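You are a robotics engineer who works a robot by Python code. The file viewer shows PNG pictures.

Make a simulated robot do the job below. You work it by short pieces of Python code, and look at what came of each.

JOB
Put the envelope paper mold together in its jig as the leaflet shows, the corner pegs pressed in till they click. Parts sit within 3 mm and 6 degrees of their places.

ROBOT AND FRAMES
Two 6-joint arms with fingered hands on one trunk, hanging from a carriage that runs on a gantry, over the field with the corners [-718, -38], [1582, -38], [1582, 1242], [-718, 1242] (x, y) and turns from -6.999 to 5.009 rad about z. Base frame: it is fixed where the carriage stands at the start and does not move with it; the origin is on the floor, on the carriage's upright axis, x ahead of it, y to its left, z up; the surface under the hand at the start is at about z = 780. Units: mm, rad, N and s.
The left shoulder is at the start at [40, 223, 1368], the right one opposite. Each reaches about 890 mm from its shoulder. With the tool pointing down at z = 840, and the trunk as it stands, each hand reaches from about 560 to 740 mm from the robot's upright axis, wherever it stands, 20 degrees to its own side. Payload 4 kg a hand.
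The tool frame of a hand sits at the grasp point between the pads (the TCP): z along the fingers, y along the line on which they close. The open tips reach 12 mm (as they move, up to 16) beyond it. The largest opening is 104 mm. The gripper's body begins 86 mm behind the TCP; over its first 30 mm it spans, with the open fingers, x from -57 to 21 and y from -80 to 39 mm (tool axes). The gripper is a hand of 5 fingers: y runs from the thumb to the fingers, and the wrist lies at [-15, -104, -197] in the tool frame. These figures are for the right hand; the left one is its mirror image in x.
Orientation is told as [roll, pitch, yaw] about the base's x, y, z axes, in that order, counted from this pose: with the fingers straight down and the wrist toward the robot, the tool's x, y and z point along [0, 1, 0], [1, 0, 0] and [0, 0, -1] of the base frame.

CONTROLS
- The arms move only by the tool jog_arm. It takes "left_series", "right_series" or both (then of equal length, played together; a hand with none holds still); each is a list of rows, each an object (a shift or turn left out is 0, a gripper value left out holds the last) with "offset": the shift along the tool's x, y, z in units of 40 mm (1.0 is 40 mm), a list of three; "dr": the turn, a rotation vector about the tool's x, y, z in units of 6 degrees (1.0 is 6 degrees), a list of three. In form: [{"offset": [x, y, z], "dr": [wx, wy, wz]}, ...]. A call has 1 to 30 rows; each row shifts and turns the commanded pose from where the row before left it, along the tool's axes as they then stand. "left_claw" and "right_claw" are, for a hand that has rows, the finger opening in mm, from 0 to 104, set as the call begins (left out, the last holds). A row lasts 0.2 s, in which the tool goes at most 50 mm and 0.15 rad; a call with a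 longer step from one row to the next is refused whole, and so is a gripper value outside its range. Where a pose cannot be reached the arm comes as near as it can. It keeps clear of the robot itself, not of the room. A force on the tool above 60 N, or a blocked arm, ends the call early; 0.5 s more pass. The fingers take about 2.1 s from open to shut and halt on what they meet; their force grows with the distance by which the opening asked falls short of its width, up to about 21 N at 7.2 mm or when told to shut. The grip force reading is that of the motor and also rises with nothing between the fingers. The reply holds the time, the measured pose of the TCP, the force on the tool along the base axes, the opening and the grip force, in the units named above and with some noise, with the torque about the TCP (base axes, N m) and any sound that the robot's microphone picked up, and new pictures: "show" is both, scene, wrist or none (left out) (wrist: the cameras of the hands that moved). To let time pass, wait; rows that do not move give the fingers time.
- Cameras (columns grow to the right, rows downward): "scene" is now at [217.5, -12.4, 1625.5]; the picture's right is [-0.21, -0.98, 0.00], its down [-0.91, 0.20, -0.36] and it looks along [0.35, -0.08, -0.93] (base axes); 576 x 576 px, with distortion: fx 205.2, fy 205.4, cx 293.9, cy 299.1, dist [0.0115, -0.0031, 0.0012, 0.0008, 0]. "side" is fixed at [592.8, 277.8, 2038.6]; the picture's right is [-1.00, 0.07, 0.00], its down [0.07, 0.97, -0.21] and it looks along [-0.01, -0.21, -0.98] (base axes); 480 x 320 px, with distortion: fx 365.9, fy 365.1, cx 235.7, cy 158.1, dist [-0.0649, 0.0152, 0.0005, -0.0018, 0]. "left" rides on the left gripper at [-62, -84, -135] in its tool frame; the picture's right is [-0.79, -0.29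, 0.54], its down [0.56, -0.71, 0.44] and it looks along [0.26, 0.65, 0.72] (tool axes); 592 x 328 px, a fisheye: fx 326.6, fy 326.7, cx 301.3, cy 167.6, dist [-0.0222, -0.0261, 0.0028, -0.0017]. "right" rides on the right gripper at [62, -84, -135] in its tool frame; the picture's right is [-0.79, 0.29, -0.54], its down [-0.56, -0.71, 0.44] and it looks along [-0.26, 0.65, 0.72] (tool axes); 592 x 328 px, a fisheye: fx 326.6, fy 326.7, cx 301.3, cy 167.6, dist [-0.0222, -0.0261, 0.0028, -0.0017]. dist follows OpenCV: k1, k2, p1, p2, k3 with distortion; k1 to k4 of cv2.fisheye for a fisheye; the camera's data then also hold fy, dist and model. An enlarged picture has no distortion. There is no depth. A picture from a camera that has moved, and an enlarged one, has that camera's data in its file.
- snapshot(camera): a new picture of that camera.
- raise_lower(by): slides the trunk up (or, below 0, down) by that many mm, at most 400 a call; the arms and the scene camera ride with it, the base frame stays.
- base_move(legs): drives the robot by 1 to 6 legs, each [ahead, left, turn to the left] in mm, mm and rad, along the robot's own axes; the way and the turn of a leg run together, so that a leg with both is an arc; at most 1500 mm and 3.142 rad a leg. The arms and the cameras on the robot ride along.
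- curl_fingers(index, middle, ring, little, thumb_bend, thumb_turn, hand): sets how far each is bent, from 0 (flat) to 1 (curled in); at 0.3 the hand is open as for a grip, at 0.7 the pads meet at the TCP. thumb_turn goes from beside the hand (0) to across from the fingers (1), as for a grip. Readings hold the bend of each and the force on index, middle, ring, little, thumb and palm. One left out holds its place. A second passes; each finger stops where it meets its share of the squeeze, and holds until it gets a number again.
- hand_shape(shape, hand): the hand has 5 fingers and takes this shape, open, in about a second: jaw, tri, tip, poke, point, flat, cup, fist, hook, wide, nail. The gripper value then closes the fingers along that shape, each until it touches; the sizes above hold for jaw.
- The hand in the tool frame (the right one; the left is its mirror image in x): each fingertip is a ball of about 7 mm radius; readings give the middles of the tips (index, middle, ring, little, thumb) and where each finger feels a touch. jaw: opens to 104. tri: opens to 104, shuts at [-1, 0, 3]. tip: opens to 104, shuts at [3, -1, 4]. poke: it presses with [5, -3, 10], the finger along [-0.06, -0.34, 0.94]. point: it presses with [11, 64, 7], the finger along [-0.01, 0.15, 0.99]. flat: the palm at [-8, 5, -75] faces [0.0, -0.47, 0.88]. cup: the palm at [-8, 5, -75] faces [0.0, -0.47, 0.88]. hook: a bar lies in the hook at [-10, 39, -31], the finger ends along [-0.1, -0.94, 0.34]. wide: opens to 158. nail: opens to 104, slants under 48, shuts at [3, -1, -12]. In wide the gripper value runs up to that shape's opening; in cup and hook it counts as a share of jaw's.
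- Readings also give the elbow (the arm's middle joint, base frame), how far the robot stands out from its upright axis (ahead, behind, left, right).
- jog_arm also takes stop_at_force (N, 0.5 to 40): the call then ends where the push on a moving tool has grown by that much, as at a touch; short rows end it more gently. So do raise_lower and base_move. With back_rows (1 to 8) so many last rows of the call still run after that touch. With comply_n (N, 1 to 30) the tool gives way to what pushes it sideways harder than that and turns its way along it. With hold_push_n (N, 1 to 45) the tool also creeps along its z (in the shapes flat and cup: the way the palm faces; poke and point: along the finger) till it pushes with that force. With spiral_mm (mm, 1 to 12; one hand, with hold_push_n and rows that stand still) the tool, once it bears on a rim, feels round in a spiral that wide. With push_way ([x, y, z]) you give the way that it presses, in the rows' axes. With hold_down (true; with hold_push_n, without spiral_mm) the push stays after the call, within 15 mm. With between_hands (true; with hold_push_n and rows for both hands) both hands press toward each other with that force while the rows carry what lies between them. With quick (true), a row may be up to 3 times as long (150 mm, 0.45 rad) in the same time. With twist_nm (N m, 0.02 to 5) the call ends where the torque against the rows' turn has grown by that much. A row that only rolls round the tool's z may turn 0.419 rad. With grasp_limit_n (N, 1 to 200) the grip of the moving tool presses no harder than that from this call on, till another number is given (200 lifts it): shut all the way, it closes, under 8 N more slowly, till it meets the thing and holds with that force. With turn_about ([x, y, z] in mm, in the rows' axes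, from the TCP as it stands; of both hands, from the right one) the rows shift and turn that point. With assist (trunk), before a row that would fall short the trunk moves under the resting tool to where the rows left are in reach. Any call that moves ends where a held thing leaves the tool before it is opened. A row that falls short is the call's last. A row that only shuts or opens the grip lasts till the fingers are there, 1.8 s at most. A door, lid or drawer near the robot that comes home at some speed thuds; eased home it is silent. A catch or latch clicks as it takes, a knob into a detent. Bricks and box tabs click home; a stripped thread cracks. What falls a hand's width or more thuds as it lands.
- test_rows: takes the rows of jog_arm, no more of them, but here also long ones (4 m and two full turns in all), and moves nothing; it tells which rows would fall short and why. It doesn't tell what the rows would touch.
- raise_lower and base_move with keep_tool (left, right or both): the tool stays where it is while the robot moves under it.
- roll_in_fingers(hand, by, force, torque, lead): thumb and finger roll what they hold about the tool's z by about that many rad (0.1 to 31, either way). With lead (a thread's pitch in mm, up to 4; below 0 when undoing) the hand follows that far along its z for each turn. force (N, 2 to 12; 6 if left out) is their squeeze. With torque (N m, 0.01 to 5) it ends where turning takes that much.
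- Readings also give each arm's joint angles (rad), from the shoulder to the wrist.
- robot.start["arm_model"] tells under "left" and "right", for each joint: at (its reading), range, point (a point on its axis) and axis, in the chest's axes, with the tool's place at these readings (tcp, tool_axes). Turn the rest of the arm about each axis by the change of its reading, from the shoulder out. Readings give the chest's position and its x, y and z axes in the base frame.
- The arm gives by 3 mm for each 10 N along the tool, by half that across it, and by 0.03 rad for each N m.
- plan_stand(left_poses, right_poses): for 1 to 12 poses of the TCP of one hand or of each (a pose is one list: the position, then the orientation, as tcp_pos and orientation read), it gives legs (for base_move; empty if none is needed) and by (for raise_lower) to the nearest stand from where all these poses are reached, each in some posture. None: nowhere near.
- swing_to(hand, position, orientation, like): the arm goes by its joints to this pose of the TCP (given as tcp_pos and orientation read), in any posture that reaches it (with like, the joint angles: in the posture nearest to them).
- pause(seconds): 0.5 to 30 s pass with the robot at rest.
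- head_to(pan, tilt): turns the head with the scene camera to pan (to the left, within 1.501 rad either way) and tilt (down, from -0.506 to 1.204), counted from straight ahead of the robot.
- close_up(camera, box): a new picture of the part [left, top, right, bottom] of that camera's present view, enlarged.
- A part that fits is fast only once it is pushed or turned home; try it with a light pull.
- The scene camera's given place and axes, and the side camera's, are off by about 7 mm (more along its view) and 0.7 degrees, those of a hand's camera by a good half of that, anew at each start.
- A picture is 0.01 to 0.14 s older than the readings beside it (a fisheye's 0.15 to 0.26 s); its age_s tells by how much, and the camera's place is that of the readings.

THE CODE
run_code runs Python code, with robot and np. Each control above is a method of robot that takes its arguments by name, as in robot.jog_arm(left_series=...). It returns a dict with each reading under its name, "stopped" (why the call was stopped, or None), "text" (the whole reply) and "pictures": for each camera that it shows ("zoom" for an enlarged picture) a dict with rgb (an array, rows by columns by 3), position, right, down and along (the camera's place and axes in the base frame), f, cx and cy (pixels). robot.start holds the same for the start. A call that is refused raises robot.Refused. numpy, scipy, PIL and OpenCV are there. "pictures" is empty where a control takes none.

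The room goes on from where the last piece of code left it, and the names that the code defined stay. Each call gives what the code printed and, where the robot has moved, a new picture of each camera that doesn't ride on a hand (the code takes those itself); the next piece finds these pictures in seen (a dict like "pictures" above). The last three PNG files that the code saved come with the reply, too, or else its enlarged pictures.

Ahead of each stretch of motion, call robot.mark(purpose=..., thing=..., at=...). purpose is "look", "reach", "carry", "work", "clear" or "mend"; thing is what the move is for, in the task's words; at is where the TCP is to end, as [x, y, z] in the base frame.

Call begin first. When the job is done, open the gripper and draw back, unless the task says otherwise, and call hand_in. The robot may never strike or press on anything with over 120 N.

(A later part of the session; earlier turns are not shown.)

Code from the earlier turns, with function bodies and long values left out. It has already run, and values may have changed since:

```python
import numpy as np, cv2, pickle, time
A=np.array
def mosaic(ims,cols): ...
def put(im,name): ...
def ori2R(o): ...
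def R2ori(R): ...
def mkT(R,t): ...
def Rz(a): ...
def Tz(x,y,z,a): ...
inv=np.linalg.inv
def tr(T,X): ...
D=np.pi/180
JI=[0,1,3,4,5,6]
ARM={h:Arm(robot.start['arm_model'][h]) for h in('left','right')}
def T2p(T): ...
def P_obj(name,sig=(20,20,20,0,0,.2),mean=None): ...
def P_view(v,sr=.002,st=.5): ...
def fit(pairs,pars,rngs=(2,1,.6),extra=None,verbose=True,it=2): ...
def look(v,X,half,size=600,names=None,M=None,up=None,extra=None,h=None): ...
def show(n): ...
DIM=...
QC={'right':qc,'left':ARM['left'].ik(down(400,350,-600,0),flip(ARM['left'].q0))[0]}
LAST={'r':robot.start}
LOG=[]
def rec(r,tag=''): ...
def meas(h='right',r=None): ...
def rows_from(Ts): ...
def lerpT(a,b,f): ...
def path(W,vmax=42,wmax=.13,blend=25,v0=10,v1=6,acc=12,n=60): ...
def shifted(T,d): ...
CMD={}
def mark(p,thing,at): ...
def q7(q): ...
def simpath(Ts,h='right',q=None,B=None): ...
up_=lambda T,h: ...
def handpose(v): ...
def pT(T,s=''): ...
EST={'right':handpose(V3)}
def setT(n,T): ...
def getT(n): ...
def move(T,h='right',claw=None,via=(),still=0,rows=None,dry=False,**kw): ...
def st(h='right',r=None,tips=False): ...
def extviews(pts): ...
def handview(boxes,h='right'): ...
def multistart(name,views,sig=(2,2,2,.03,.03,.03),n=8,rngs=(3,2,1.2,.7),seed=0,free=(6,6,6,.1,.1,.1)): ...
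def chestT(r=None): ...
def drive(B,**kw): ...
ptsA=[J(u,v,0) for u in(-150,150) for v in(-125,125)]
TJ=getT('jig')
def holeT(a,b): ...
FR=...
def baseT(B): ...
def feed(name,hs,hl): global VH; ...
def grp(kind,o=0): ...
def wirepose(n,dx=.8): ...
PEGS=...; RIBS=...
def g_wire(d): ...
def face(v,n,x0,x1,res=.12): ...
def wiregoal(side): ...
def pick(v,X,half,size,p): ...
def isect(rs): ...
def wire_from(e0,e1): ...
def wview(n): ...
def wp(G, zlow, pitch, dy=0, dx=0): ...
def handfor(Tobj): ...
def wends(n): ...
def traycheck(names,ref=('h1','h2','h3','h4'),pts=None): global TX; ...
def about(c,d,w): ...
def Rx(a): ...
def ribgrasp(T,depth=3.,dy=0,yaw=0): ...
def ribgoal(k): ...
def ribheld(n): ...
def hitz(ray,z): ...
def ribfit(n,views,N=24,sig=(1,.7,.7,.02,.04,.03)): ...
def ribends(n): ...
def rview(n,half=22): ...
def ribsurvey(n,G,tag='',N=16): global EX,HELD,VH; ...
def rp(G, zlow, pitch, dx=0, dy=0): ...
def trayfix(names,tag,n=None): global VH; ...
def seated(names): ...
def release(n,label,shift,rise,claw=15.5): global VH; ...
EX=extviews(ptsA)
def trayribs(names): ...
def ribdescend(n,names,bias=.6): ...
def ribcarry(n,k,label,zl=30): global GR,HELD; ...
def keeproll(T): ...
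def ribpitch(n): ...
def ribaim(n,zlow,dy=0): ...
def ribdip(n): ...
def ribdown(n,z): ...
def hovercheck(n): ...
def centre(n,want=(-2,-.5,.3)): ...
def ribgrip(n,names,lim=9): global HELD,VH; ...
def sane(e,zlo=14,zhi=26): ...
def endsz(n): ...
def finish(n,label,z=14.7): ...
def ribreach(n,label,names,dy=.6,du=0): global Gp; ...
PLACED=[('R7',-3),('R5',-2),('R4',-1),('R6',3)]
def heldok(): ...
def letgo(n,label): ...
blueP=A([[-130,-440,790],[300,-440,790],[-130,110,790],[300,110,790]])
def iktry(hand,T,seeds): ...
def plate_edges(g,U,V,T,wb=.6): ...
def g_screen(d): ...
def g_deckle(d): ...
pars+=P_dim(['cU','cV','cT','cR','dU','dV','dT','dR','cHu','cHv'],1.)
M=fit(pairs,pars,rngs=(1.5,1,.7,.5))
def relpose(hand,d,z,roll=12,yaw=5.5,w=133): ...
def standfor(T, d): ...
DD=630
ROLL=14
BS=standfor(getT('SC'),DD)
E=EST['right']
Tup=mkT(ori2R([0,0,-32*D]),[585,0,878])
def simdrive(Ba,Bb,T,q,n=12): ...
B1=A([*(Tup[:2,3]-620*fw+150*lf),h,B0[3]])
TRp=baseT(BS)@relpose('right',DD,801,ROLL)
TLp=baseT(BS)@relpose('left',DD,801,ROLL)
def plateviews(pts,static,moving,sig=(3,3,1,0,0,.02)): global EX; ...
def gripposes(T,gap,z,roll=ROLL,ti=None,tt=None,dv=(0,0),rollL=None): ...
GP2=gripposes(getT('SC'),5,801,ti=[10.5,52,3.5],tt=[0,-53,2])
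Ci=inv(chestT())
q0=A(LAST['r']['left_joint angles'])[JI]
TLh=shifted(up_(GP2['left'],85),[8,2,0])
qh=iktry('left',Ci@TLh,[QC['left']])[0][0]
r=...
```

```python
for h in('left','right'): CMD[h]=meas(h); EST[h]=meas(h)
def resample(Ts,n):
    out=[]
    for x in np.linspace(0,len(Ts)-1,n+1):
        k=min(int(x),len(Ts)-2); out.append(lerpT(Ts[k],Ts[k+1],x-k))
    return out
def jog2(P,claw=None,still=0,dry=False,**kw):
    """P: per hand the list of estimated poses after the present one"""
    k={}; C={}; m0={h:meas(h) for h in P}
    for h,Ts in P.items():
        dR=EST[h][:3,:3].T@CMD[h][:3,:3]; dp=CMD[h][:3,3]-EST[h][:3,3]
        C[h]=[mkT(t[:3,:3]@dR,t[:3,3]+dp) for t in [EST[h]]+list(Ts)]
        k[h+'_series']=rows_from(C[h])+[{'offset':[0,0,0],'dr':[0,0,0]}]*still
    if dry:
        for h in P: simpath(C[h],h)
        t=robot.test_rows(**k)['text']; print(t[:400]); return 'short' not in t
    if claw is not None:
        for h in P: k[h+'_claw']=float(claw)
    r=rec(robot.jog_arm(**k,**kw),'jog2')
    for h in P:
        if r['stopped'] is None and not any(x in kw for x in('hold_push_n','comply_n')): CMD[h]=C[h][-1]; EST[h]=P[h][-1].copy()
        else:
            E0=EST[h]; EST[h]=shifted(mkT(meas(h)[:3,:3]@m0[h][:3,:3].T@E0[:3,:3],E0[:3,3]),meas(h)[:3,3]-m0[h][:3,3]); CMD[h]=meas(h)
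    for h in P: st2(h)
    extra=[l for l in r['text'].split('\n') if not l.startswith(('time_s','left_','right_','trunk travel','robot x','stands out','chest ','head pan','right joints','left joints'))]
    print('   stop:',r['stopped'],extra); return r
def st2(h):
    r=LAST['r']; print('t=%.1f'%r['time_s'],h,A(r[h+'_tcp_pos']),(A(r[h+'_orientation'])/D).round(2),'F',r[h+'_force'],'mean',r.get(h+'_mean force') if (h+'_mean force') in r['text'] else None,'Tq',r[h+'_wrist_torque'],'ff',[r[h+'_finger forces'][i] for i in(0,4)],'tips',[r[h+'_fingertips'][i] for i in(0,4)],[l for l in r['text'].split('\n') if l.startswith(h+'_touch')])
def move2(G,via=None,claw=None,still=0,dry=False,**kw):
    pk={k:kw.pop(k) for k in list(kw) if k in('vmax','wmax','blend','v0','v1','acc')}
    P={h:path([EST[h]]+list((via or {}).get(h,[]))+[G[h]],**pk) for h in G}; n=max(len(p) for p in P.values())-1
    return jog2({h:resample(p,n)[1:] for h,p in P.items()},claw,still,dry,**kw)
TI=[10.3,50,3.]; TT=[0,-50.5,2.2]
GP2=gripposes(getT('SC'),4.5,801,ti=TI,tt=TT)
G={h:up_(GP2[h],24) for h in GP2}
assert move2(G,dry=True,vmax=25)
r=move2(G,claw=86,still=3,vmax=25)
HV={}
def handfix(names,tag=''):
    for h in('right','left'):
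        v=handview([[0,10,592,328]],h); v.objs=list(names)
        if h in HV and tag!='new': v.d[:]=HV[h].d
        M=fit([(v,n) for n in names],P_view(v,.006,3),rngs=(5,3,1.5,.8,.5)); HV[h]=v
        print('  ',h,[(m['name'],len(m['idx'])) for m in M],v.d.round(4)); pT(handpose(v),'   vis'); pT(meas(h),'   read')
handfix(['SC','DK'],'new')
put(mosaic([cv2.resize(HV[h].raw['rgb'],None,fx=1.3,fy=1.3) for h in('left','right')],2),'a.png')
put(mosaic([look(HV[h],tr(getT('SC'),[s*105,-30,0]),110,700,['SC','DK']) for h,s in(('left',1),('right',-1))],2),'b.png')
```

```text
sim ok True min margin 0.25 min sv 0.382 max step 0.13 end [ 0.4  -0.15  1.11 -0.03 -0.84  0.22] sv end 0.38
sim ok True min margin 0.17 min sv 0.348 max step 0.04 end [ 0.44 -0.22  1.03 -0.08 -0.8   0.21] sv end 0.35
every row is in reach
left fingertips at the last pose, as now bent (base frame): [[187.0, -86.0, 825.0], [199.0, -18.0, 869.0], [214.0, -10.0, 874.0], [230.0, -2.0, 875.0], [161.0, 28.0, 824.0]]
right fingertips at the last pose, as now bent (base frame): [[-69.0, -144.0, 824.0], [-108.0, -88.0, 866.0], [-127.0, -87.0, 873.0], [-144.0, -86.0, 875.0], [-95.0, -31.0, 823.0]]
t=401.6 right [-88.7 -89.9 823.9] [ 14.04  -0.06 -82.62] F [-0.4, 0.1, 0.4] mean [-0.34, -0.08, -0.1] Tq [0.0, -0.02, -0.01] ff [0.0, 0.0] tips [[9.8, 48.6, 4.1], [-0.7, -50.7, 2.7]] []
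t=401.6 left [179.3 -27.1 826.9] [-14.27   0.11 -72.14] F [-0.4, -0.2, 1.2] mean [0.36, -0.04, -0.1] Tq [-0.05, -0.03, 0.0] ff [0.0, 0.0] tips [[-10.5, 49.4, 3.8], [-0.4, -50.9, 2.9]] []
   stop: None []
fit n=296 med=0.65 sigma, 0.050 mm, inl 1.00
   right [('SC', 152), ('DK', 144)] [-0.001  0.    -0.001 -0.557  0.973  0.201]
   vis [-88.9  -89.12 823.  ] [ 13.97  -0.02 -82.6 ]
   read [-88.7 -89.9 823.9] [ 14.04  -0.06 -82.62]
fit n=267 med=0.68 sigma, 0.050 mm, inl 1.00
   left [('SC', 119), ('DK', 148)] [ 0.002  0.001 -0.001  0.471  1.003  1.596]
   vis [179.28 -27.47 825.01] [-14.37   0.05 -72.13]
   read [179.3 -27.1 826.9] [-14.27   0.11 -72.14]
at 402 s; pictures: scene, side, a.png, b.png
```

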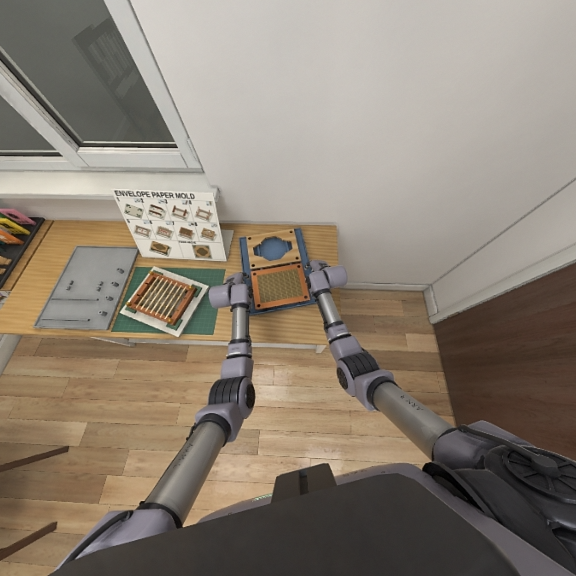

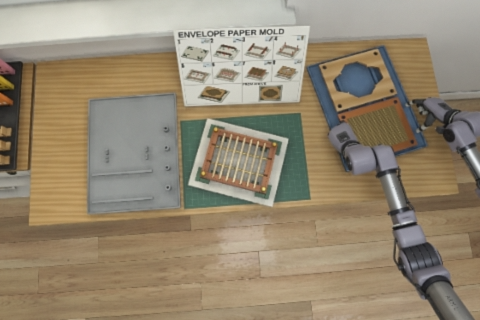

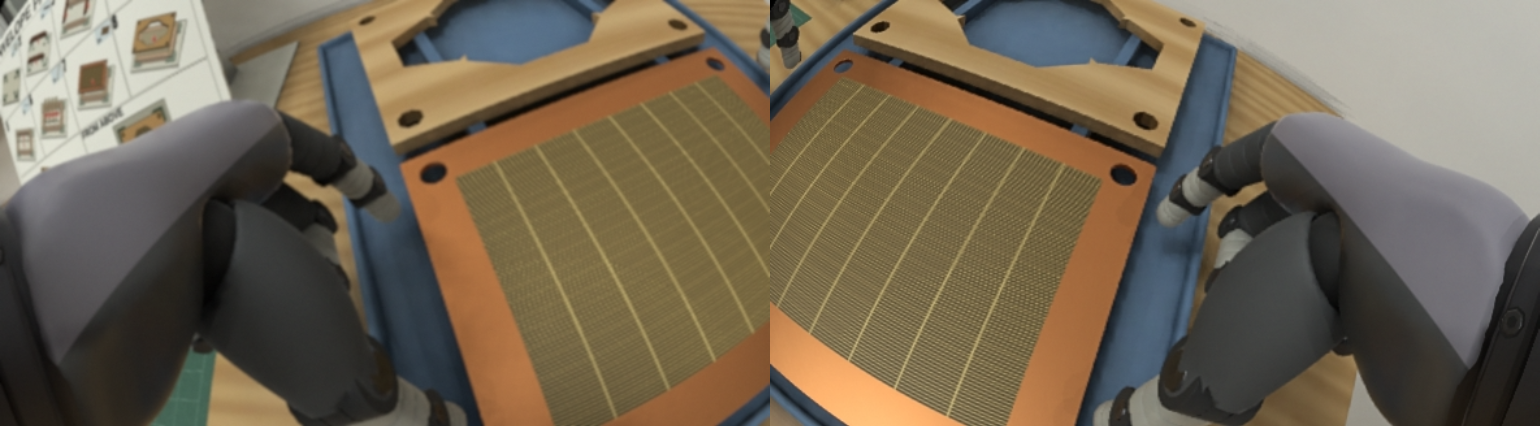

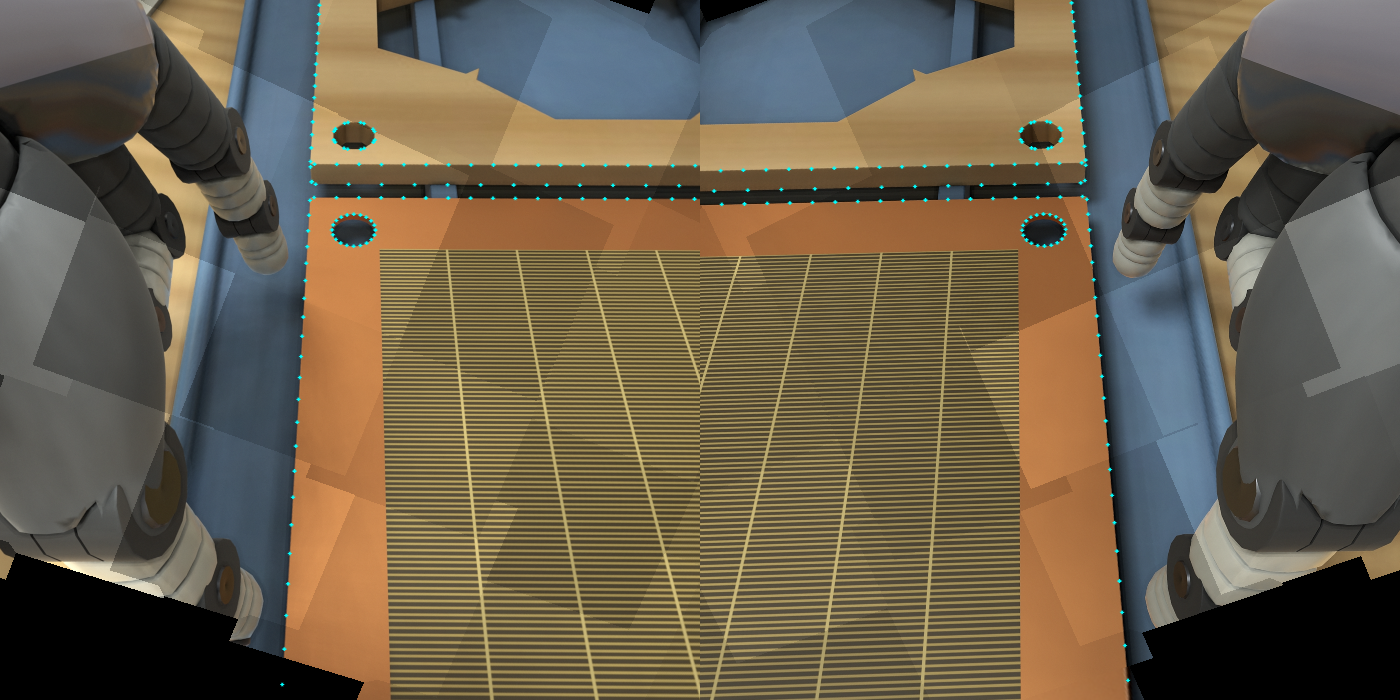

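```python
for h in HV: EST[h]=handpose(HV[h]); EST[h][:3,3]=.7*EST[h][:3,3]+.3*meas(h)[:3,3]
GP2=gripposes(getT('SC'),3.8,800.6)
for h in GP2: GP2[h][:3,:3]=lerpT(EST[h],GP2[h],.5)[:3,:3]; pT(GP2[h],h)
r=move2(GP2,via={h:[up_(GP2[h],14)] for h in GP2},blend=3,vmax=7,v0=4,v1=2,acc=4,still=3)
handfix(['SC','DK'])
def tipsin(n):
    for h in('right','left'):
        t=A(LAST['r'][h+'_fingertips'])[[0,4]]; print('  ',h,'index, thumb in',n,tr(inv(getT(n))@handpose(HV[h]),t).round(1).tolist())
tipsin('SC')
put(mosaic([look(HV[h],tr(getT('SC'),[s*112,-10,0]),90,600,['SC','DK']) for h,s in(('left',1),('right',-1))],2),'b.png')
```

```text
right [-87.82 -88.64 800.6 ] [ 13.98  -0.01 -82.64]
left [179.34 -27.57 800.6 ] [-14.19   0.02 -72.09]
t=403.5 right [-87.7 -89.3 803.2] [ 14.04  -0.06 -82.51] F [-0.2, 0.3, 0.2] mean [-0.06, -0.13, 0.28] Tq [0.01, 0.0, 0.0] ff [0.0, 0.0] tips [[9.8, 48.6, 4.1], [-0.7, -50.7, 2.7]] []
t=403.5 left [178.2 -29.4 801.5] [-13.98  -0.06 -71.85] F [0.2, 0.1, 0.7] mean [0.13, -0.33, 0.21] Tq [0.01, 0.0, -0.05] ff [0.0, 0.0] tips [[-10.5, 49.4, 3.8], [-0.4, -50.9, 2.9]] []
   stop: None []
fit n=268 med=0.55 sigma, 0.044 mm, inl 1.00
   right [('SC', 147), ('DK', 121)] [-0.002  0.001 -0.001  0.316  2.285  0.764]
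   vis [-89.51 -88.29 801.4 ] [ 13.93   0.02 -82.54]
   read [-87.7 -89.3 803.2] [ 14.04  -0.06 -82.51]
fit n=236 med=0.59 sigma, 0.045 mm, inl 1.00
   left [('SC', 112), ('DK', 124)] [-0.002  0.001 -0.002 -0.083  0.93   0.598]
   vis [178.41 -28.7  800.34] [-14.07   0.07 -71.76]
   read [178.2 -29.4 801.5] [-13.98  -0.06 -71.85]
   right index, thumb in SC [[-132.3, -49.2, -0.2], [-133.5, 50.6, -1.3]]
   left index, thumb in SC [[129.9, -51.3, -0.8], [130.4, 49.5, -2.3]]
at 404 s; pictures: scene, side, b.png
```

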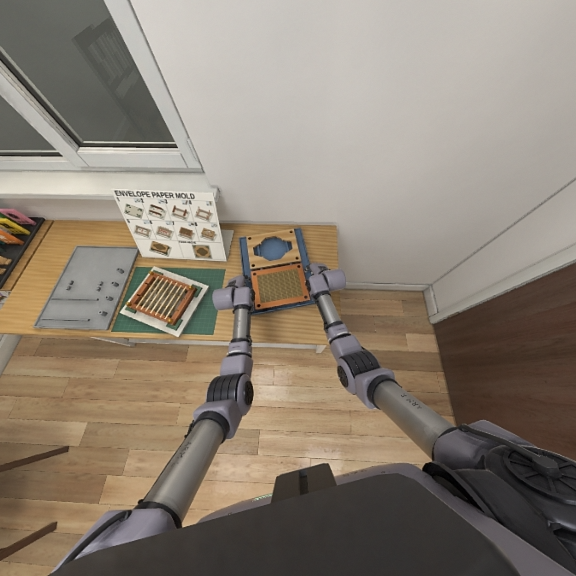

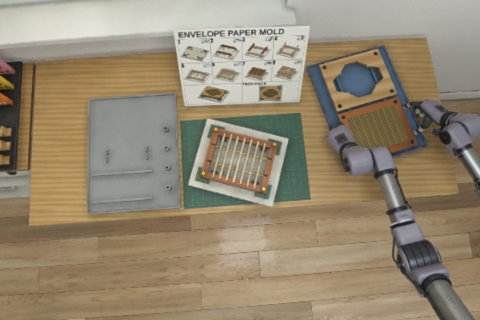

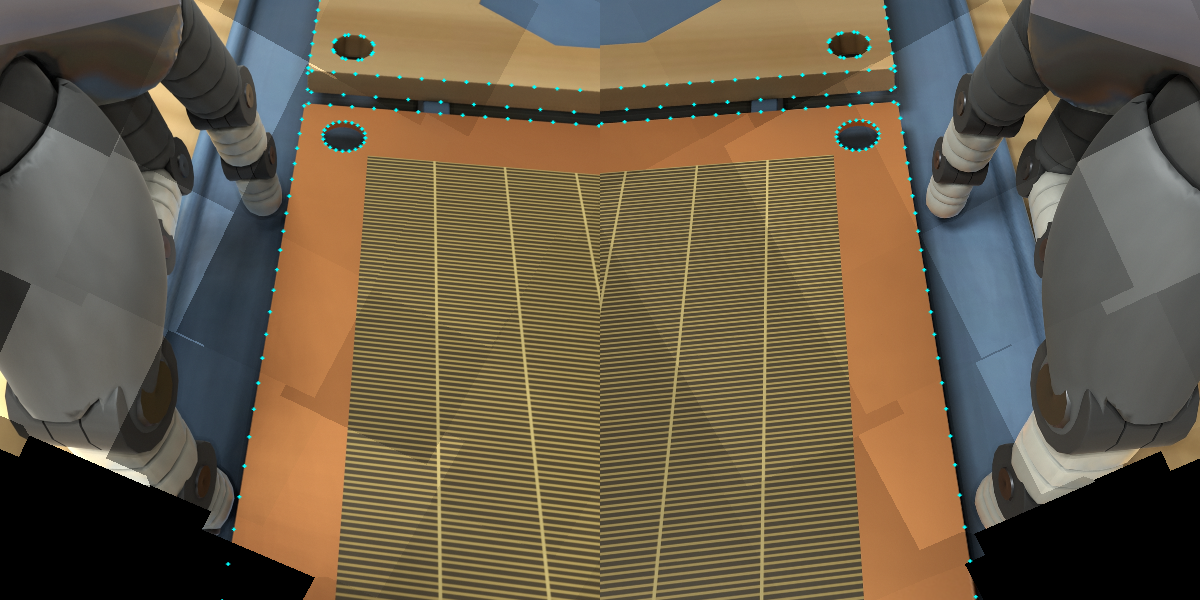

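```python
for h in HV: EST[h]=handpose(HV[h])
ux=getT('SC')[:3,0]
dR=ux*(5.4+2.5)+A([0,0,-1.5]); dL=-ux*(2.7+2.5)+A([0,0,-.8])
fs=[.3,.55,.75,.9,1]; zs=[.6,1,1,1,1]
P={'right':[shifted(EST['right'],dR*[f,f,z]) for f,z in zip(fs,zs)],'left':[shifted(EST['left'],dL*[f,f,z]) for f,z in zip(fs,zs)]}
r=jog2(P,still=4)
def heldplate(n,static,ms=(3,3,3,.03,.03,.03),ext=None,N=0):
    """hand views from the things at rest, and the plate's pose"""
    global EX
    vs=[]
    for h in('right','left'):
        v=handview([[0,10,592,328]],h); v.objs=static+[n]; v.d[:]=HV[h].d; HV[h]=v; vs.append((v,(.003,1.5)))
    EX=extviews(ext) if ext is not None else []
    for w,_ in EX: w.objs=static+[n]
    vs+=EX
    for v,pw in vs:
        try: fit([(v,k) for k in static],P_view(v,*pw),rngs=(4,2,1),verbose=False)
        except Exception as e: print('no static for',v.cam)
    multistart(n,[v for v,_ in vs],n=max(N,1),sig=(1.5,1.5,1.5,.01,.01,.01),rngs=(4,2.5,1.5,.8))
    M=fit([(v,k) for v,_ in vs for k in static+[n]],sum([P_view(v,*pw) for v,pw in vs],[])+P_obj(n,ms),rngs=(1.2,.8,.5))
    print('  ',[(m['v'].cam,m['name'],len(m['idx'])) for m in M]); show(n)
    for h in HV: pT(handpose(HV[h]),'   '+h+' vis')
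    tipsin(n)
heldplate('SC',['DK'])
put(mosaic([look(HV[h],tr(getT('SC'),[s*112,-10,0]),90,600,['SC','DK']) for h,s in(('left',1),('right',-1))],2),'b.png')
```

```text
t=405.8 right [-81.3 -87.8 801. ] [ 13.98  -0.06 -82.62] F [-2.1, -0.2, 0.0] mean [-3.19, -0.51, 0.11] Tq [-0.01, 0.02, -0.06] ff [2.0, 1.1] tips [[9.2, 42.5, 5.4], [-0.8, -43.7, 5.1]] ['right_touch: [[14.3, 41.5, 3.7], -, -, -, [6.8, -45.1, 1.1]]']
t=405.8 left [174.2 -31.1 799.8] [-13.92   0.11 -71.68] F [3.0, -0.1, 1.8] mean [2.86, 1.0, 1.08] Tq [0.04, 0.06, 0.13] ff [2.7, 1.9] tips [[-9.7, 36.0, 6.4], [-0.8, -35.2, 4.4]] ['left_touch: [[-15.0, 37.4, 3.8], -, -, -, [3.9, -39.0, 11.3]]']
   stop: None []
   starts [61]
fit n=320 med=0.30 sigma, 0.022 mm, inl 1.00
   [('right', 'DK', 121), ('right', 'SC', 40), ('left', 'DK', 124), ('left', 'SC', 35)]
SC    [ 46.26 -59.97 799.96] [ 0.11  0.   13.79]
   right vis [-82.14 -87.17 800.09] [ 13.88  -0.06 -82.54]
   left vis [174.77 -29.7  799.41] [-13.94   0.13 -71.59]
   right index, thumb in SC [[-125.7, -39.2, -2.8], [-125.9, 47.6, -5.2]]
   left index, thumb in SC [[124.0, -38.0, -4.4], [127.4, 33.7, -4.6]]
at 406 s; pictures: scene, side, b.png
```

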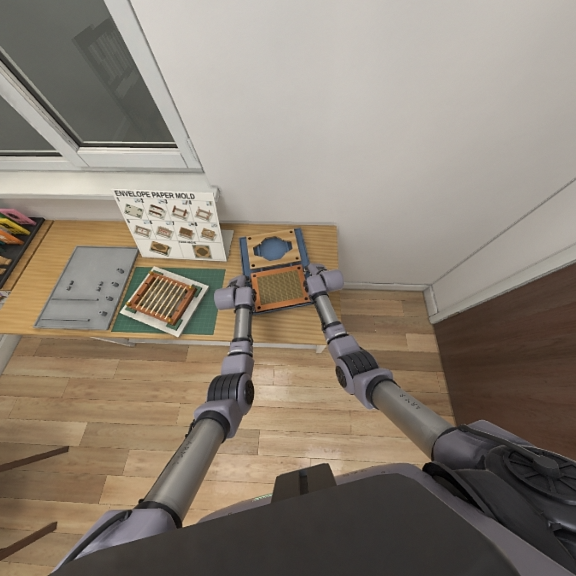

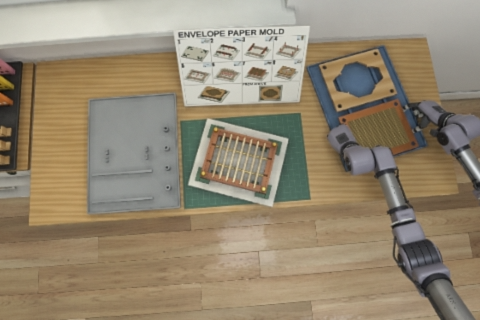

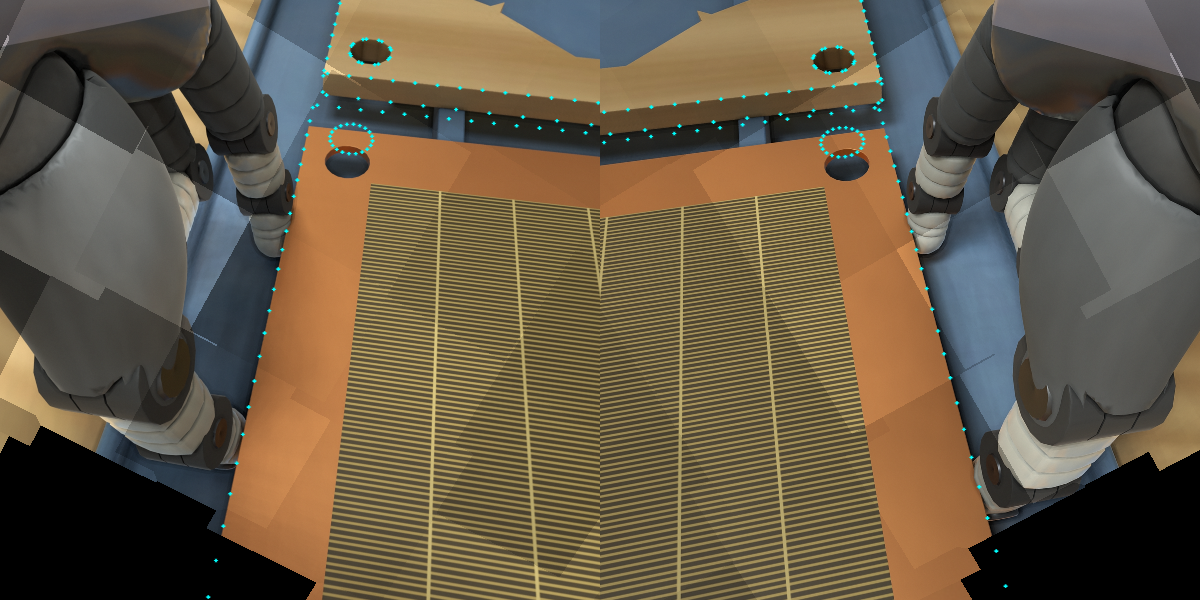

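```python
print(LAST['r']['text'])
for tag,r_ in LOG[-4:]: print(tag,r_['time_s'],[(r_[h+'_grip_width'],r_[h+'_gripper_force'],r_[h+'_bend']) for h in('left','right')])
setT('SC',getT('SC')@Tz(0,11,0,0))
heldplate('SC',['DK'],N=8)
put(mosaic([look(HV[h],tr(getT('SC'),[s*112,-10,0]),90,600,['SC','DK']) for h,s in(('left',1),('right',-1))],2),'b.png')
```

```text
time_s: 405.8
left_tcp_pos: [174.2, -31.1, 799.8]
left_orientation: [-0.243, 0.002, -1.251]
left_force: [3.0, -0.1, 1.8]
left_mean force: [2.86, 1.0, 1.08]
left_wrist_torque: [0.04, 0.06, 0.13]
left_grip_width: 76.9
left_gripper_force: 0.0
left_shape: tip
left_bend: [0.46, 0.96, 0.98, 0.99, 0.41, 1.0]
left_finger forces: [2.7, 0.0, 0.0, 0.1, 1.9, 0.0]
left_fingertips: [[-9.7, 36.0, 6.4], [10.7, -4.9, -52.2], [26.2, -7.3, -59.9], [42.3, -10.0, -65.5], [-0.8, -35.2, 4.4]]
left_touch: [[-15.0, 37.4, 3.8], -, -, -, [3.9, -39.0, 11.3]]
left_joint angles: [0.471, -0.218, 0.0, 0.892, -0.099, -0.7, 0.239]
left_elbow: [111.5, 373.1, 1083.3]
right_tcp_pos: [-81.3, -87.8, 801.0]
right_orientation: [0.244, -0.001, -1.442]
right_force: [-2.1, -0.2, 0.0]
right_mean force: [-3.19, -0.51, 0.11]
right_wrist_torque: [-0.01, 0.02, -0.06]
right_grip_width: 84.2
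right_gripper_force: 1.1
right_shape: tip
right_bend: [0.42, 0.96, 0.98, 0.99, 0.37, 1.0]
right_finger forces: [2.0, 0.0, 0.0, 0.0, 1.1, 0.0]
right_fingertips: [[9.2, 42.5, 5.4], [-10.1, -2.9, -51.8], [-26.6, -6.9, -59.9], [-41.9, -9.5, -66.4], [-0.8, -43.7, 5.1]]
right_touch: [[14.3, 41.5, 3.7], -, -, -, [6.8, -45.1, 1.1]]
right_joint angles: [0.417, -0.155, 0.0, 0.998, -0.047, -0.74, 0.237]
right_elbow: [-200.6, 309.6, 1070.3]
left joints allow a turn about the tool's z of: [0.873, -0.175]
right joints allow a turn about the tool's z of: [1.222, -1.047]
trunk travel left (down, up): [-622.0, 178.0]
robot x, y, heading: [-86.0, 554.8, -1.321]
stands out: [682.0, 94.0, 289.0, 286.0]
chest position: [-86.6, 552.8, 1368.4]
chest axes: [[0.2471, -0.969, 0.0001], [0.969, 0.2471, 0.0], [-0.0001, 0.0001, 1.0]]
head pan, tilt: [-0.211, 1.201]
shape 399.0 [(99.1, 0.1, [0.32, 0.93, 0.95, 0.96, 0.3, 0.98]), (98.5, 0.1, [0.31, 0.92, 0.95, 0.96, 0.34, 0.98])]
jog2 401.6 [(82.5, 0.1, [0.38, 0.93, 0.95, 0.96, 0.38, 0.98]), (85.6, 0.1, [0.37, 0.93, 0.95, 0.96, 0.38, 0.98])]
jog2 403.5 [(82.5, 0.1, [0.38, 0.93, 0.95, 0.96, 0.38, 0.98]), (85.6, 0.0, [0.37, 0.93, 0.95, 0.96, 0.38, 0.98])]
jog2 405.8 [(76.9, 0.0, [0.46, 0.96, 0.98, 0.99, 0.41, 1.0]), (84.2, 1.1, [0.42, 0.96, 0.98, 0.99, 0.37, 1.0])]
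   starts [185, 185, 185, 185, 185, 185, 185, 185]
fit n=488 med=0.40 sigma, 0.030 mm, inl 1.00
   [('right', 'DK', 121), ('right', 'SC', 141), ('left', 'DK', 124), ('left', 'SC', 102)]
SC    [ 43.46 -48.52 799.92] [ 0.05 -0.01 13.79]
   right vis [-82.14 -87.12 800.13] [ 13.88  -0.06 -82.54]
   left vis [174.83 -29.8  799.29] [-13.96   0.11 -71.6 ]
   right index, thumb in SC [[-125.7, -50.9, -2.7], [-125.9, 35.8, -5.0]]
   left index, thumb in SC [[124.0, -49.9, -4.5], [127.4, 21.8, -4.7]]
at 406 s; pictures: b.png
```

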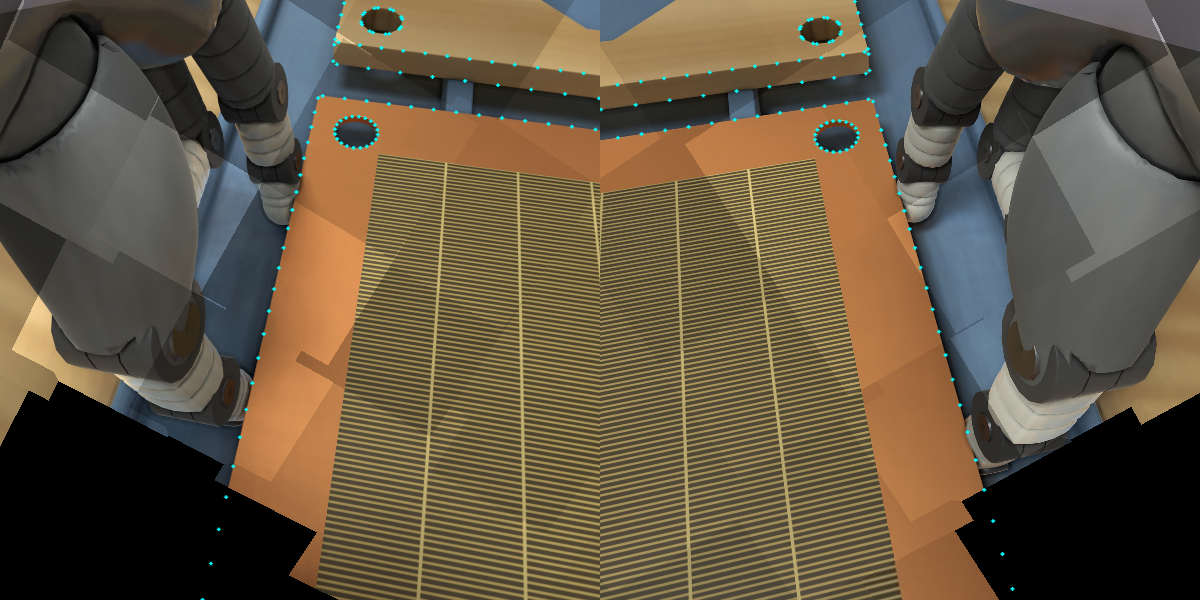

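```python
for h in('left','right'):
    r=rec(robot.curl_fingers(hand=h,index=.365,thumb_bend=.365),'curl'); st2('left'); st2('right'); print(r[h+'_bend'],r[h+'_shape'],r[h+'_fingertips'])
heldplate('SC',['DK'],N=10)
put(mosaic([look(HV[h],tr(getT('SC'),[s*112,-10,0]),90,600,['SC','DK']) for h,s in(('left',1),('right',-1))],2),'b.png')
```

```text
t=407.1 left [173.8 -29.8 799.8] [-13.87   0.11 -71.68] F [2.1, 0.0, -0.3] mean [2.93, 0.92, 0.78] Tq [0.04, -0.01, 0.07] ff [1.6, 1.0] tips [[-10.1, 52.7, 4.8], [1.3, -46.4, 3.5]] ['left_touch: [[-15.9, 51.8, 2.1], -, -, -, [-7.2, -48.3, 0.0]]']
t=407.1 right [-81.5 -87.6 800.7] [ 13.75  -0.11 -82.68] F [-2.6, -1.6, 0.7] mean [-3.05, -1.09, -0.19] Tq [0.02, 0.04, -0.09] ff [2.3, 0.4] tips [[10.4, 46.9, 5.1], [-1.2, -47.2, 3.7]] ['right_touch: [[15.6, 47.4, 3.6], -, -, -, [5.2, -49.0, 1.3]]']
[0.33, 0.93, 0.95, 0.96, 0.36, 0.99] fingers [[-10.1, 52.7, 4.8], [9.9, -4.4, -47.1], [25.9, -6.9, -55.1], [41.9, -9.6, -62.8], [1.3, -46.4, 3.5]]
t=408.4 left [174.3 -30.1 800.3] [-13.98   0.06 -71.51] F [3.6, -0.1, -0.4] mean [2.88, 0.66, 0.28] Tq [0.01, 0.01, 0.15] ff [3.1, 0.1] tips [[-9.8, 47.4, 5.4], [-0.8, -46.3, 4.5]] ['left_touch: [[-15.0, 47.8, 1.6], -, -, -, -]']
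t=408.4 right [-81.3 -86.8 800.5] [ 13.87   0.06 -82.45] F [-3.8, -0.4, 0.6] mean [-3.12, -0.32, -0.03] Tq [0.03, 0.04, 0.04] ff [1.2, 1.9] tips [[10.2, 50.7, 5.3], [-3.2, -49.5, 3.0]] ['right_touch: [[15.9, 50.6, 3.1], -, -, -, [3.8, -50.5, 0.7]]']
[0.35, 0.94, 0.96, 0.97, 0.37, 1.0] fingers [[10.2, 50.7, 5.3], [-10.3, -3.9, -49.0], [-25.2, -8.5, -56.2], [-41.7, -8.8, -62.9], [-3.2, -49.5, 3.0]]
   starts [182, 182, 182, 182, 182, 182, 182, 182, 182, 57]
fit n=488 med=0.47 sigma, 0.035 mm, inl 1.00
   [('right', 'DK', 121), ('right', 'SC', 136), ('left', 'DK', 124), ('left', 'SC', 107)]
SC    [ 44.11 -54.31 800.01] [ 0.07 -0.04 14.49]
   right vis [-82.14 -86.5  799.83] [ 13.89   0.07 -82.49]
   left vis [174.69 -29.59 798.54] [-13.96   0.04 -71.52]
   right index, thumb in SC [[-125.4, -51.3, -2.8], [-126.6, 49.8, -3.8]]
   left index, thumb in SC [[125.1, -56.8, -4.4], [127.5, 37.3, -5.7]]
at 408 s; pictures: scene, side, b.png
```

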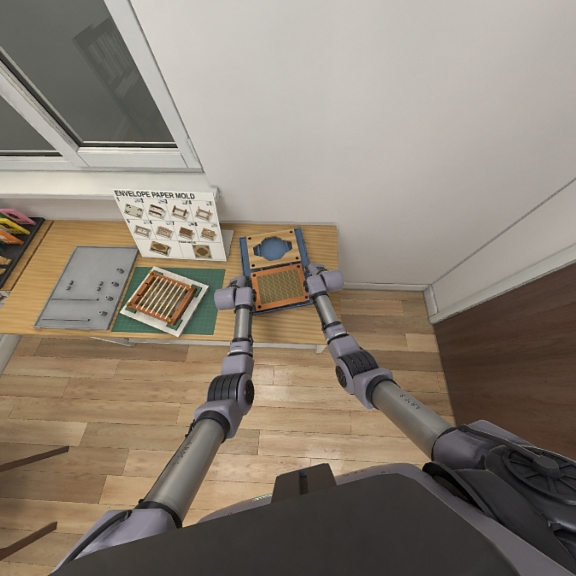

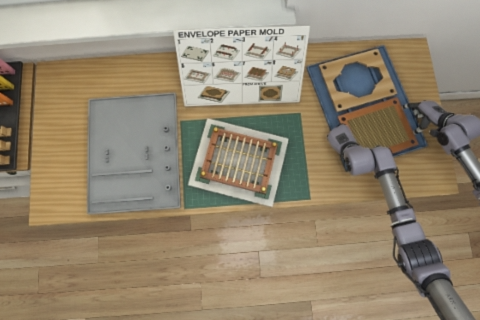

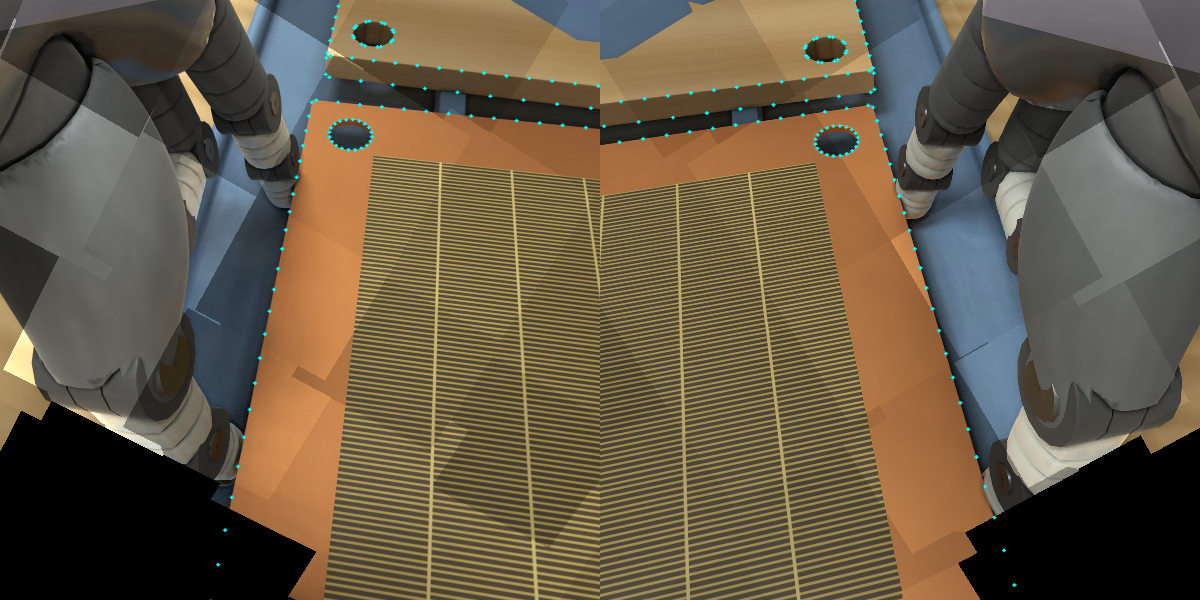

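```python
for h in HV: EST[h]=handpose(HV[h])
def spin(T,a,c=None):
    c=T[:3,3] if c is None else A(c); return mkT(np.eye(3),c)@mkT(Rz(a*D),[0,0,0])@mkT(np.eye(3),-c)@T
fs=[.3,.6,1,1,1,1,1]
P={'right':[EST['right']]*len(fs),'left':[up_(spin(EST['left'],1.2*f),1.2*f) for f in fs]}
mark('carry','screen',tr(TJ,[-133,0,27]))
r=jog2(P,hold_push_n=8,between_hands=True)
r=rec(robot.pause(seconds=.5)); st2('right'); st2('left')
heldplate('SC',['DK'],N=10)
put(mosaic([look(HV[h],tr(getT('SC'),[s*112,-10,0]),90,600,['SC','DK']) for h,s in(('left',1),('right',-1))],2),'b.png')
```

```text
t=410.0 right [-78.8 -86.6 799.9] [ 13.69  -0.11 -82.79] F [-8.1, -0.7, 0.3] mean [-7.29, -1.44, 0.1] Tq [0.0, -0.02, -0.09] ff [5.3, 2.8] tips [[10.2, 50.7, 5.3], [-4.6, -52.0, 2.3]] ['right_touch: [[15.5, 50.2, 1.3], -, -, -, [1.4, -53.9, -0.7]]']
t=410.0 left [173.4 -30.4 800.9] [-13.69   0.11 -70.13] F [8.0, 1.2, -1.3] mean [7.68, 1.44, 0.17] Tq [0.03, 0.01, 0.23] ff [6.1, 2.1] tips [[-9.8, 47.4, 5.4], [1.0, -43.5, 5.6]] ['left_touch: [[-14.6, 47.0, 2.1], -, -, -, [-5.1, -43.9, 1.7]]']
   stop: None []
t=410.5 right [-78.7 -86.6 799.9] [ 13.69  -0.11 -82.79] F [-7.7, -1.5, 0.4] mean [-7.9, -1.45, -0.05] Tq [-0.02, 0.0, -0.16] ff [5.3, 2.6] tips [[10.2, 50.7, 5.3], [-4.6, -52.0, 2.3]] ['right_touch: [[14.5, 50.4, 2.6], -, -, -, [1.9, -53.4, -1.2]]']
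t=410.5 left [173.4 -30.4 800.9] [-13.69   0.11 -70.13] F [8.2, 2.5, 0.2] mean [7.61, 1.63, -0.03] Tq [0.05, 0.01, 0.22] ff [6.0, 2.1] tips [[-9.8, 47.4, 5.4], [1.0, -43.5, 5.6]] ['left_touch: [[-14.5, 47.7, 2.4], -, -, -, [-5.5, -42.8, 2.0]]']
   starts [179, 179, 179, 179, 179, 179, 179, 179, 179, 179]
fit n=487 med=0.46 sigma, 0.035 mm, inl 1.00
   [('right', 'DK', 121), ('right', 'SC', 136), ('left', 'DK', 125), ('left', 'SC', 105)]
SC    [ 44.25 -53.99 800.2 ] [-0.06  0.01 14.28]
   right vis [-80.87 -86.21 799.66] [ 13.67   0.01 -82.74]
   left vis [172.98 -29.41 799.06] [-13.58   0.13 -70.21]
   right index, thumb in SC [[-124.3, -52.0, -3.4], [-126.7, 51.7, -3.8]]
   left index, thumb in SC [[124.6, -56.1, -4.2], [126.3, 35.4, -6.7]]
at 411 s; pictures: scene, side, b.png
```

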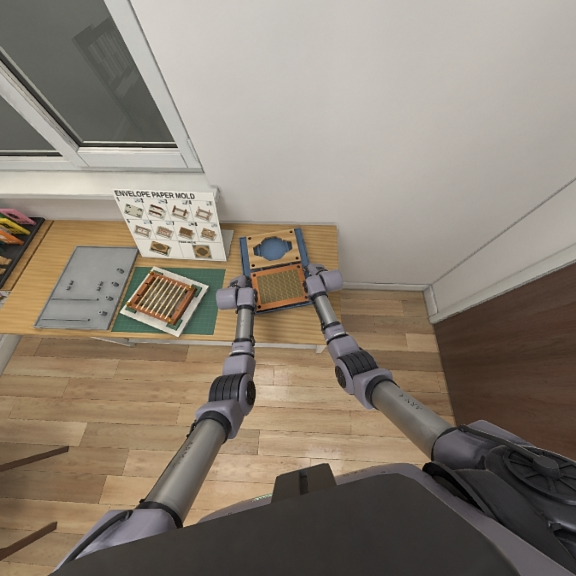

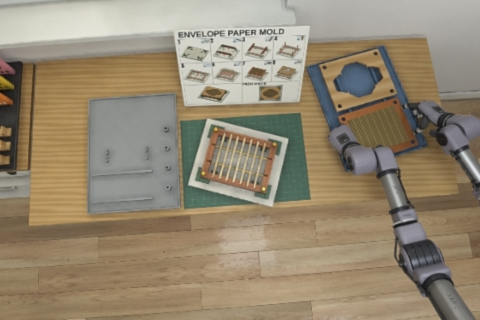

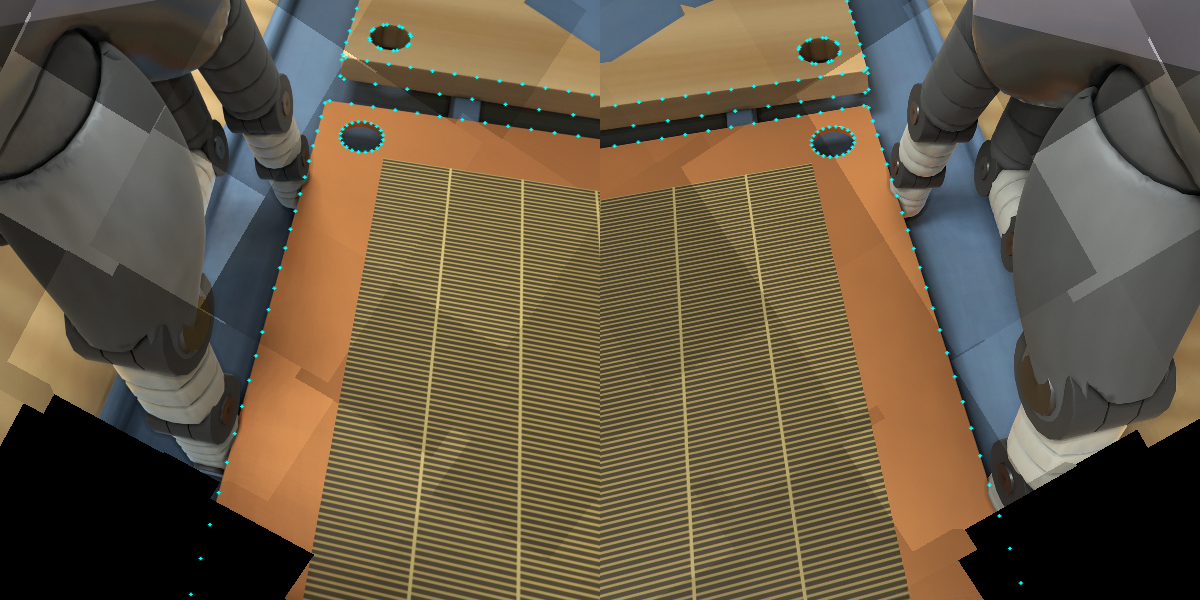

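```python
def lift(by,**kw):
    C0=chestT(); r=rec(robot.raise_lower(by=float(by),**kw),'lift'); X=chestT()@inv(C0)
    for h in CMD: CMD[h]=X@CMD[h]; EST[h]=X@EST[h]
    st2('right'); st2('left'); print('   stop',r['stopped'],'chest',r['chest position'],[l for l in r['text'].split('\n') if 'sound' in l]); return X
for h in HV: EST[h]=handpose(HV[h])
X=lift(14); rec(robot.pause(seconds=.5)); st2('right'); st2('left')
setT('SC',X@getT('SC')); heldplate('SC',['DK'],N=10)
put(mosaic([look(HV[h],tr(getT('SC'),[s*112,-10,0]),90,600,['SC','DK']) for h,s in(('left',1),('right',-1))],2),'b.png')
```

```text
t=411.4 right [-79.9 -86.  814.9] [ 13.69  -0.11 -82.68] F [-6.5, -2.1, -1.0] mean None Tq [-0.04, 0.0, -0.16] ff [5.0, 2.4] tips [[10.2, 50.7, 5.3], [-4.6, -52.0, 2.3]] ['right_touch: [[15.0, 50.1, 1.8], -, -, -, [2.7, -54.0, 0.1]]']
t=411.4 left [173.2 -30.1 814.3] [-13.69   0.11 -70.19] F [7.4, 1.0, -0.8] mean None Tq [0.02, 0.0, 0.16] ff [5.3, 2.1] tips [[-9.8, 47.4, 5.4], [1.0, -43.5, 5.6]] ['left_touch: [[-14.9, 47.2, 2.0], -, -, -, [-6.4, -42.9, 1.5]]']
   stop None chest [-86.6, 552.1, 1380.3] []
t=411.9 right [-80.  -86.1 815. ] [ 13.69  -0.11 -82.79] F [-6.5, -1.2, -1.4] mean [-6.54, -1.66, -0.3] Tq [-0.01, -0.01, -0.12] ff [4.9, 2.4] tips [[10.2, 50.7, 5.3], [-4.6, -52.0, 2.3]] ['right_touch: [[14.9, 49.7, 1.9], -, -, -, [3.0, -54.8, 0.7]]']
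t=411.9 left [173.1 -30.4 814.7] [-13.69   0.11 -70.19] F [7.4, 0.7, -1.3] mean [7.42, 1.29, -1.02] Tq [-0.02, 0.01, 0.17] ff [5.1, 2.1] tips [[-9.8, 47.4, 5.4], [1.0, -43.5, 5.6]] ['left_touch: [[-15.0, 47.5, 1.5], -, -, -, [-5.7, -43.4, 1.1]]']
   starts [179, 179, 179, 179, 179, 179, 179, 179, 179, 179]
fit n=472 med=0.44 sigma, 0.033 mm, inl 1.00
   [('right', 'DK', 118), ('right', 'SC', 136), ('left', 'DK', 113), ('left', 'SC', 105)]
SC    [ 44.18 -54.42 813.79] [-0.54 -0.05 14.19]
   right vis [-81.13 -86.32 813.12] [ 13.72  -0.12 -82.71]
   left vis [173.03 -29.88 813.16] [-13.61   0.01 -70.3 ]
   right index, thumb in SC [[-124.3, -51.8, -3.7], [-127.0, 51.9, -3.5]]
   left index, thumb in SC [[124.7, -56.0, -4.2], [126.4, 35.5, -6.1]]
at 412 s; pictures: scene, side, b.png
```

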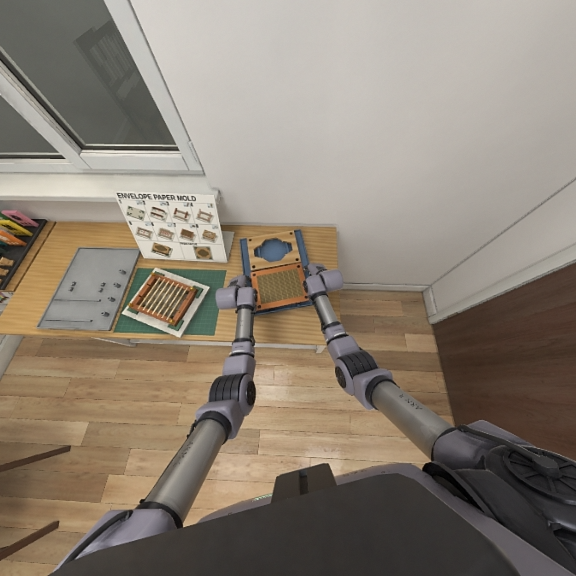

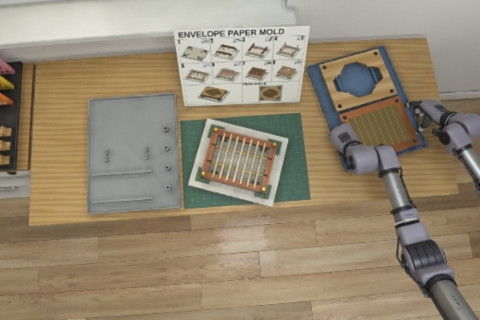

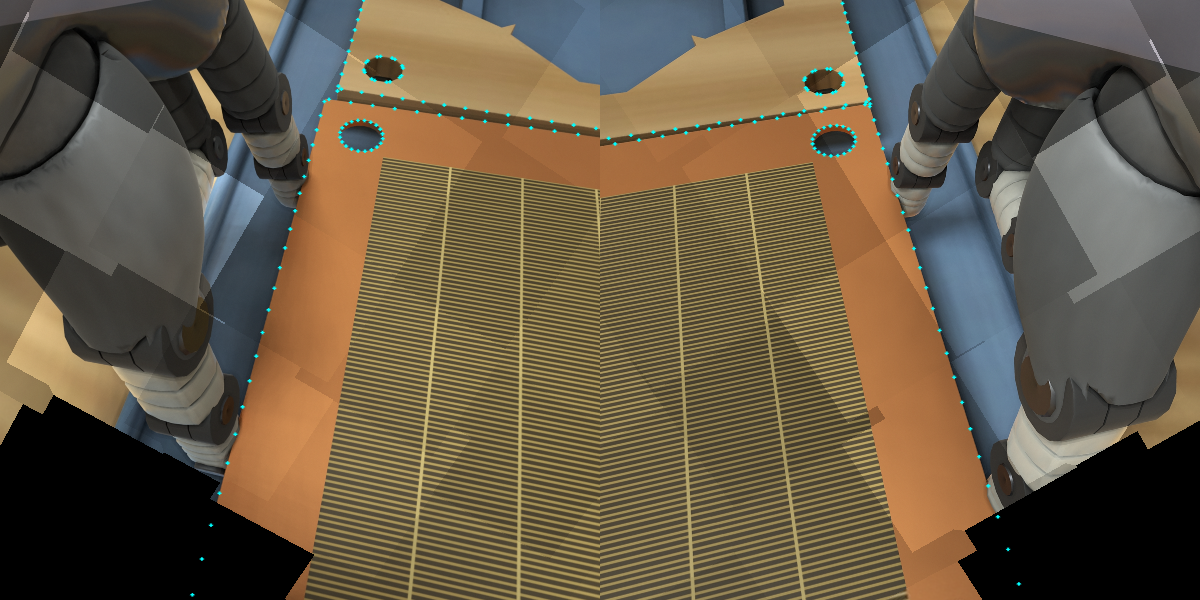

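```python
ALLJ=FR+PEGS+RIBS+['W1','W2']
EX=extviews(ptsA)
for w,pw in EX: w.objs=ALLJ; fit([(w,k) for k in('jig','plate')],P_view(w,*pw),rngs=(3,2,1),verbose=False)
pars=sum([P_view(w,*pw) for w,pw in EX],[])+sum([P_obj(n,(1,1,.2,0,0,.01)) for n in('L1','L2','S1','S2')],[])+sum([P_obj(n,(1.5,1.5,1,0,0,0)) for n in PEGS],[])
M=fit([(w,n) for w,_ in EX for n in FR+PEGS],pars,rngs=(1.5,1,.6,.4))
for n in PEGS: print(n,tr(inv(TJ),tr(getT(n),[0,0,DIM['gH']])).round(2),[len(m['idx']) for m in M if m['name']==n])
for a in(1,-1):
    for b in(1,-1):
        s_,l_=holeT(a,b); print('   corner',a,b,'upper',tr(inv(TJ),s_).round(2),'lower',tr(inv(TJ),l_).round(2))
put(mosaic([look(w,tr(getT(n),[0,0,32]),22,330,[n]) for w,_ in EX for n in PEGS],4),'a.png')
```

```text
Traceback (most recent call last):
  File "code186", line 1, in <module>
    ALLJ=FR+PEGS+RIBS+['W1','W2']
         ~~^~~~~
TypeError: can only concatenate list (not "dict") to list
at 412 s; pictures: none, as the robot has not moved
```

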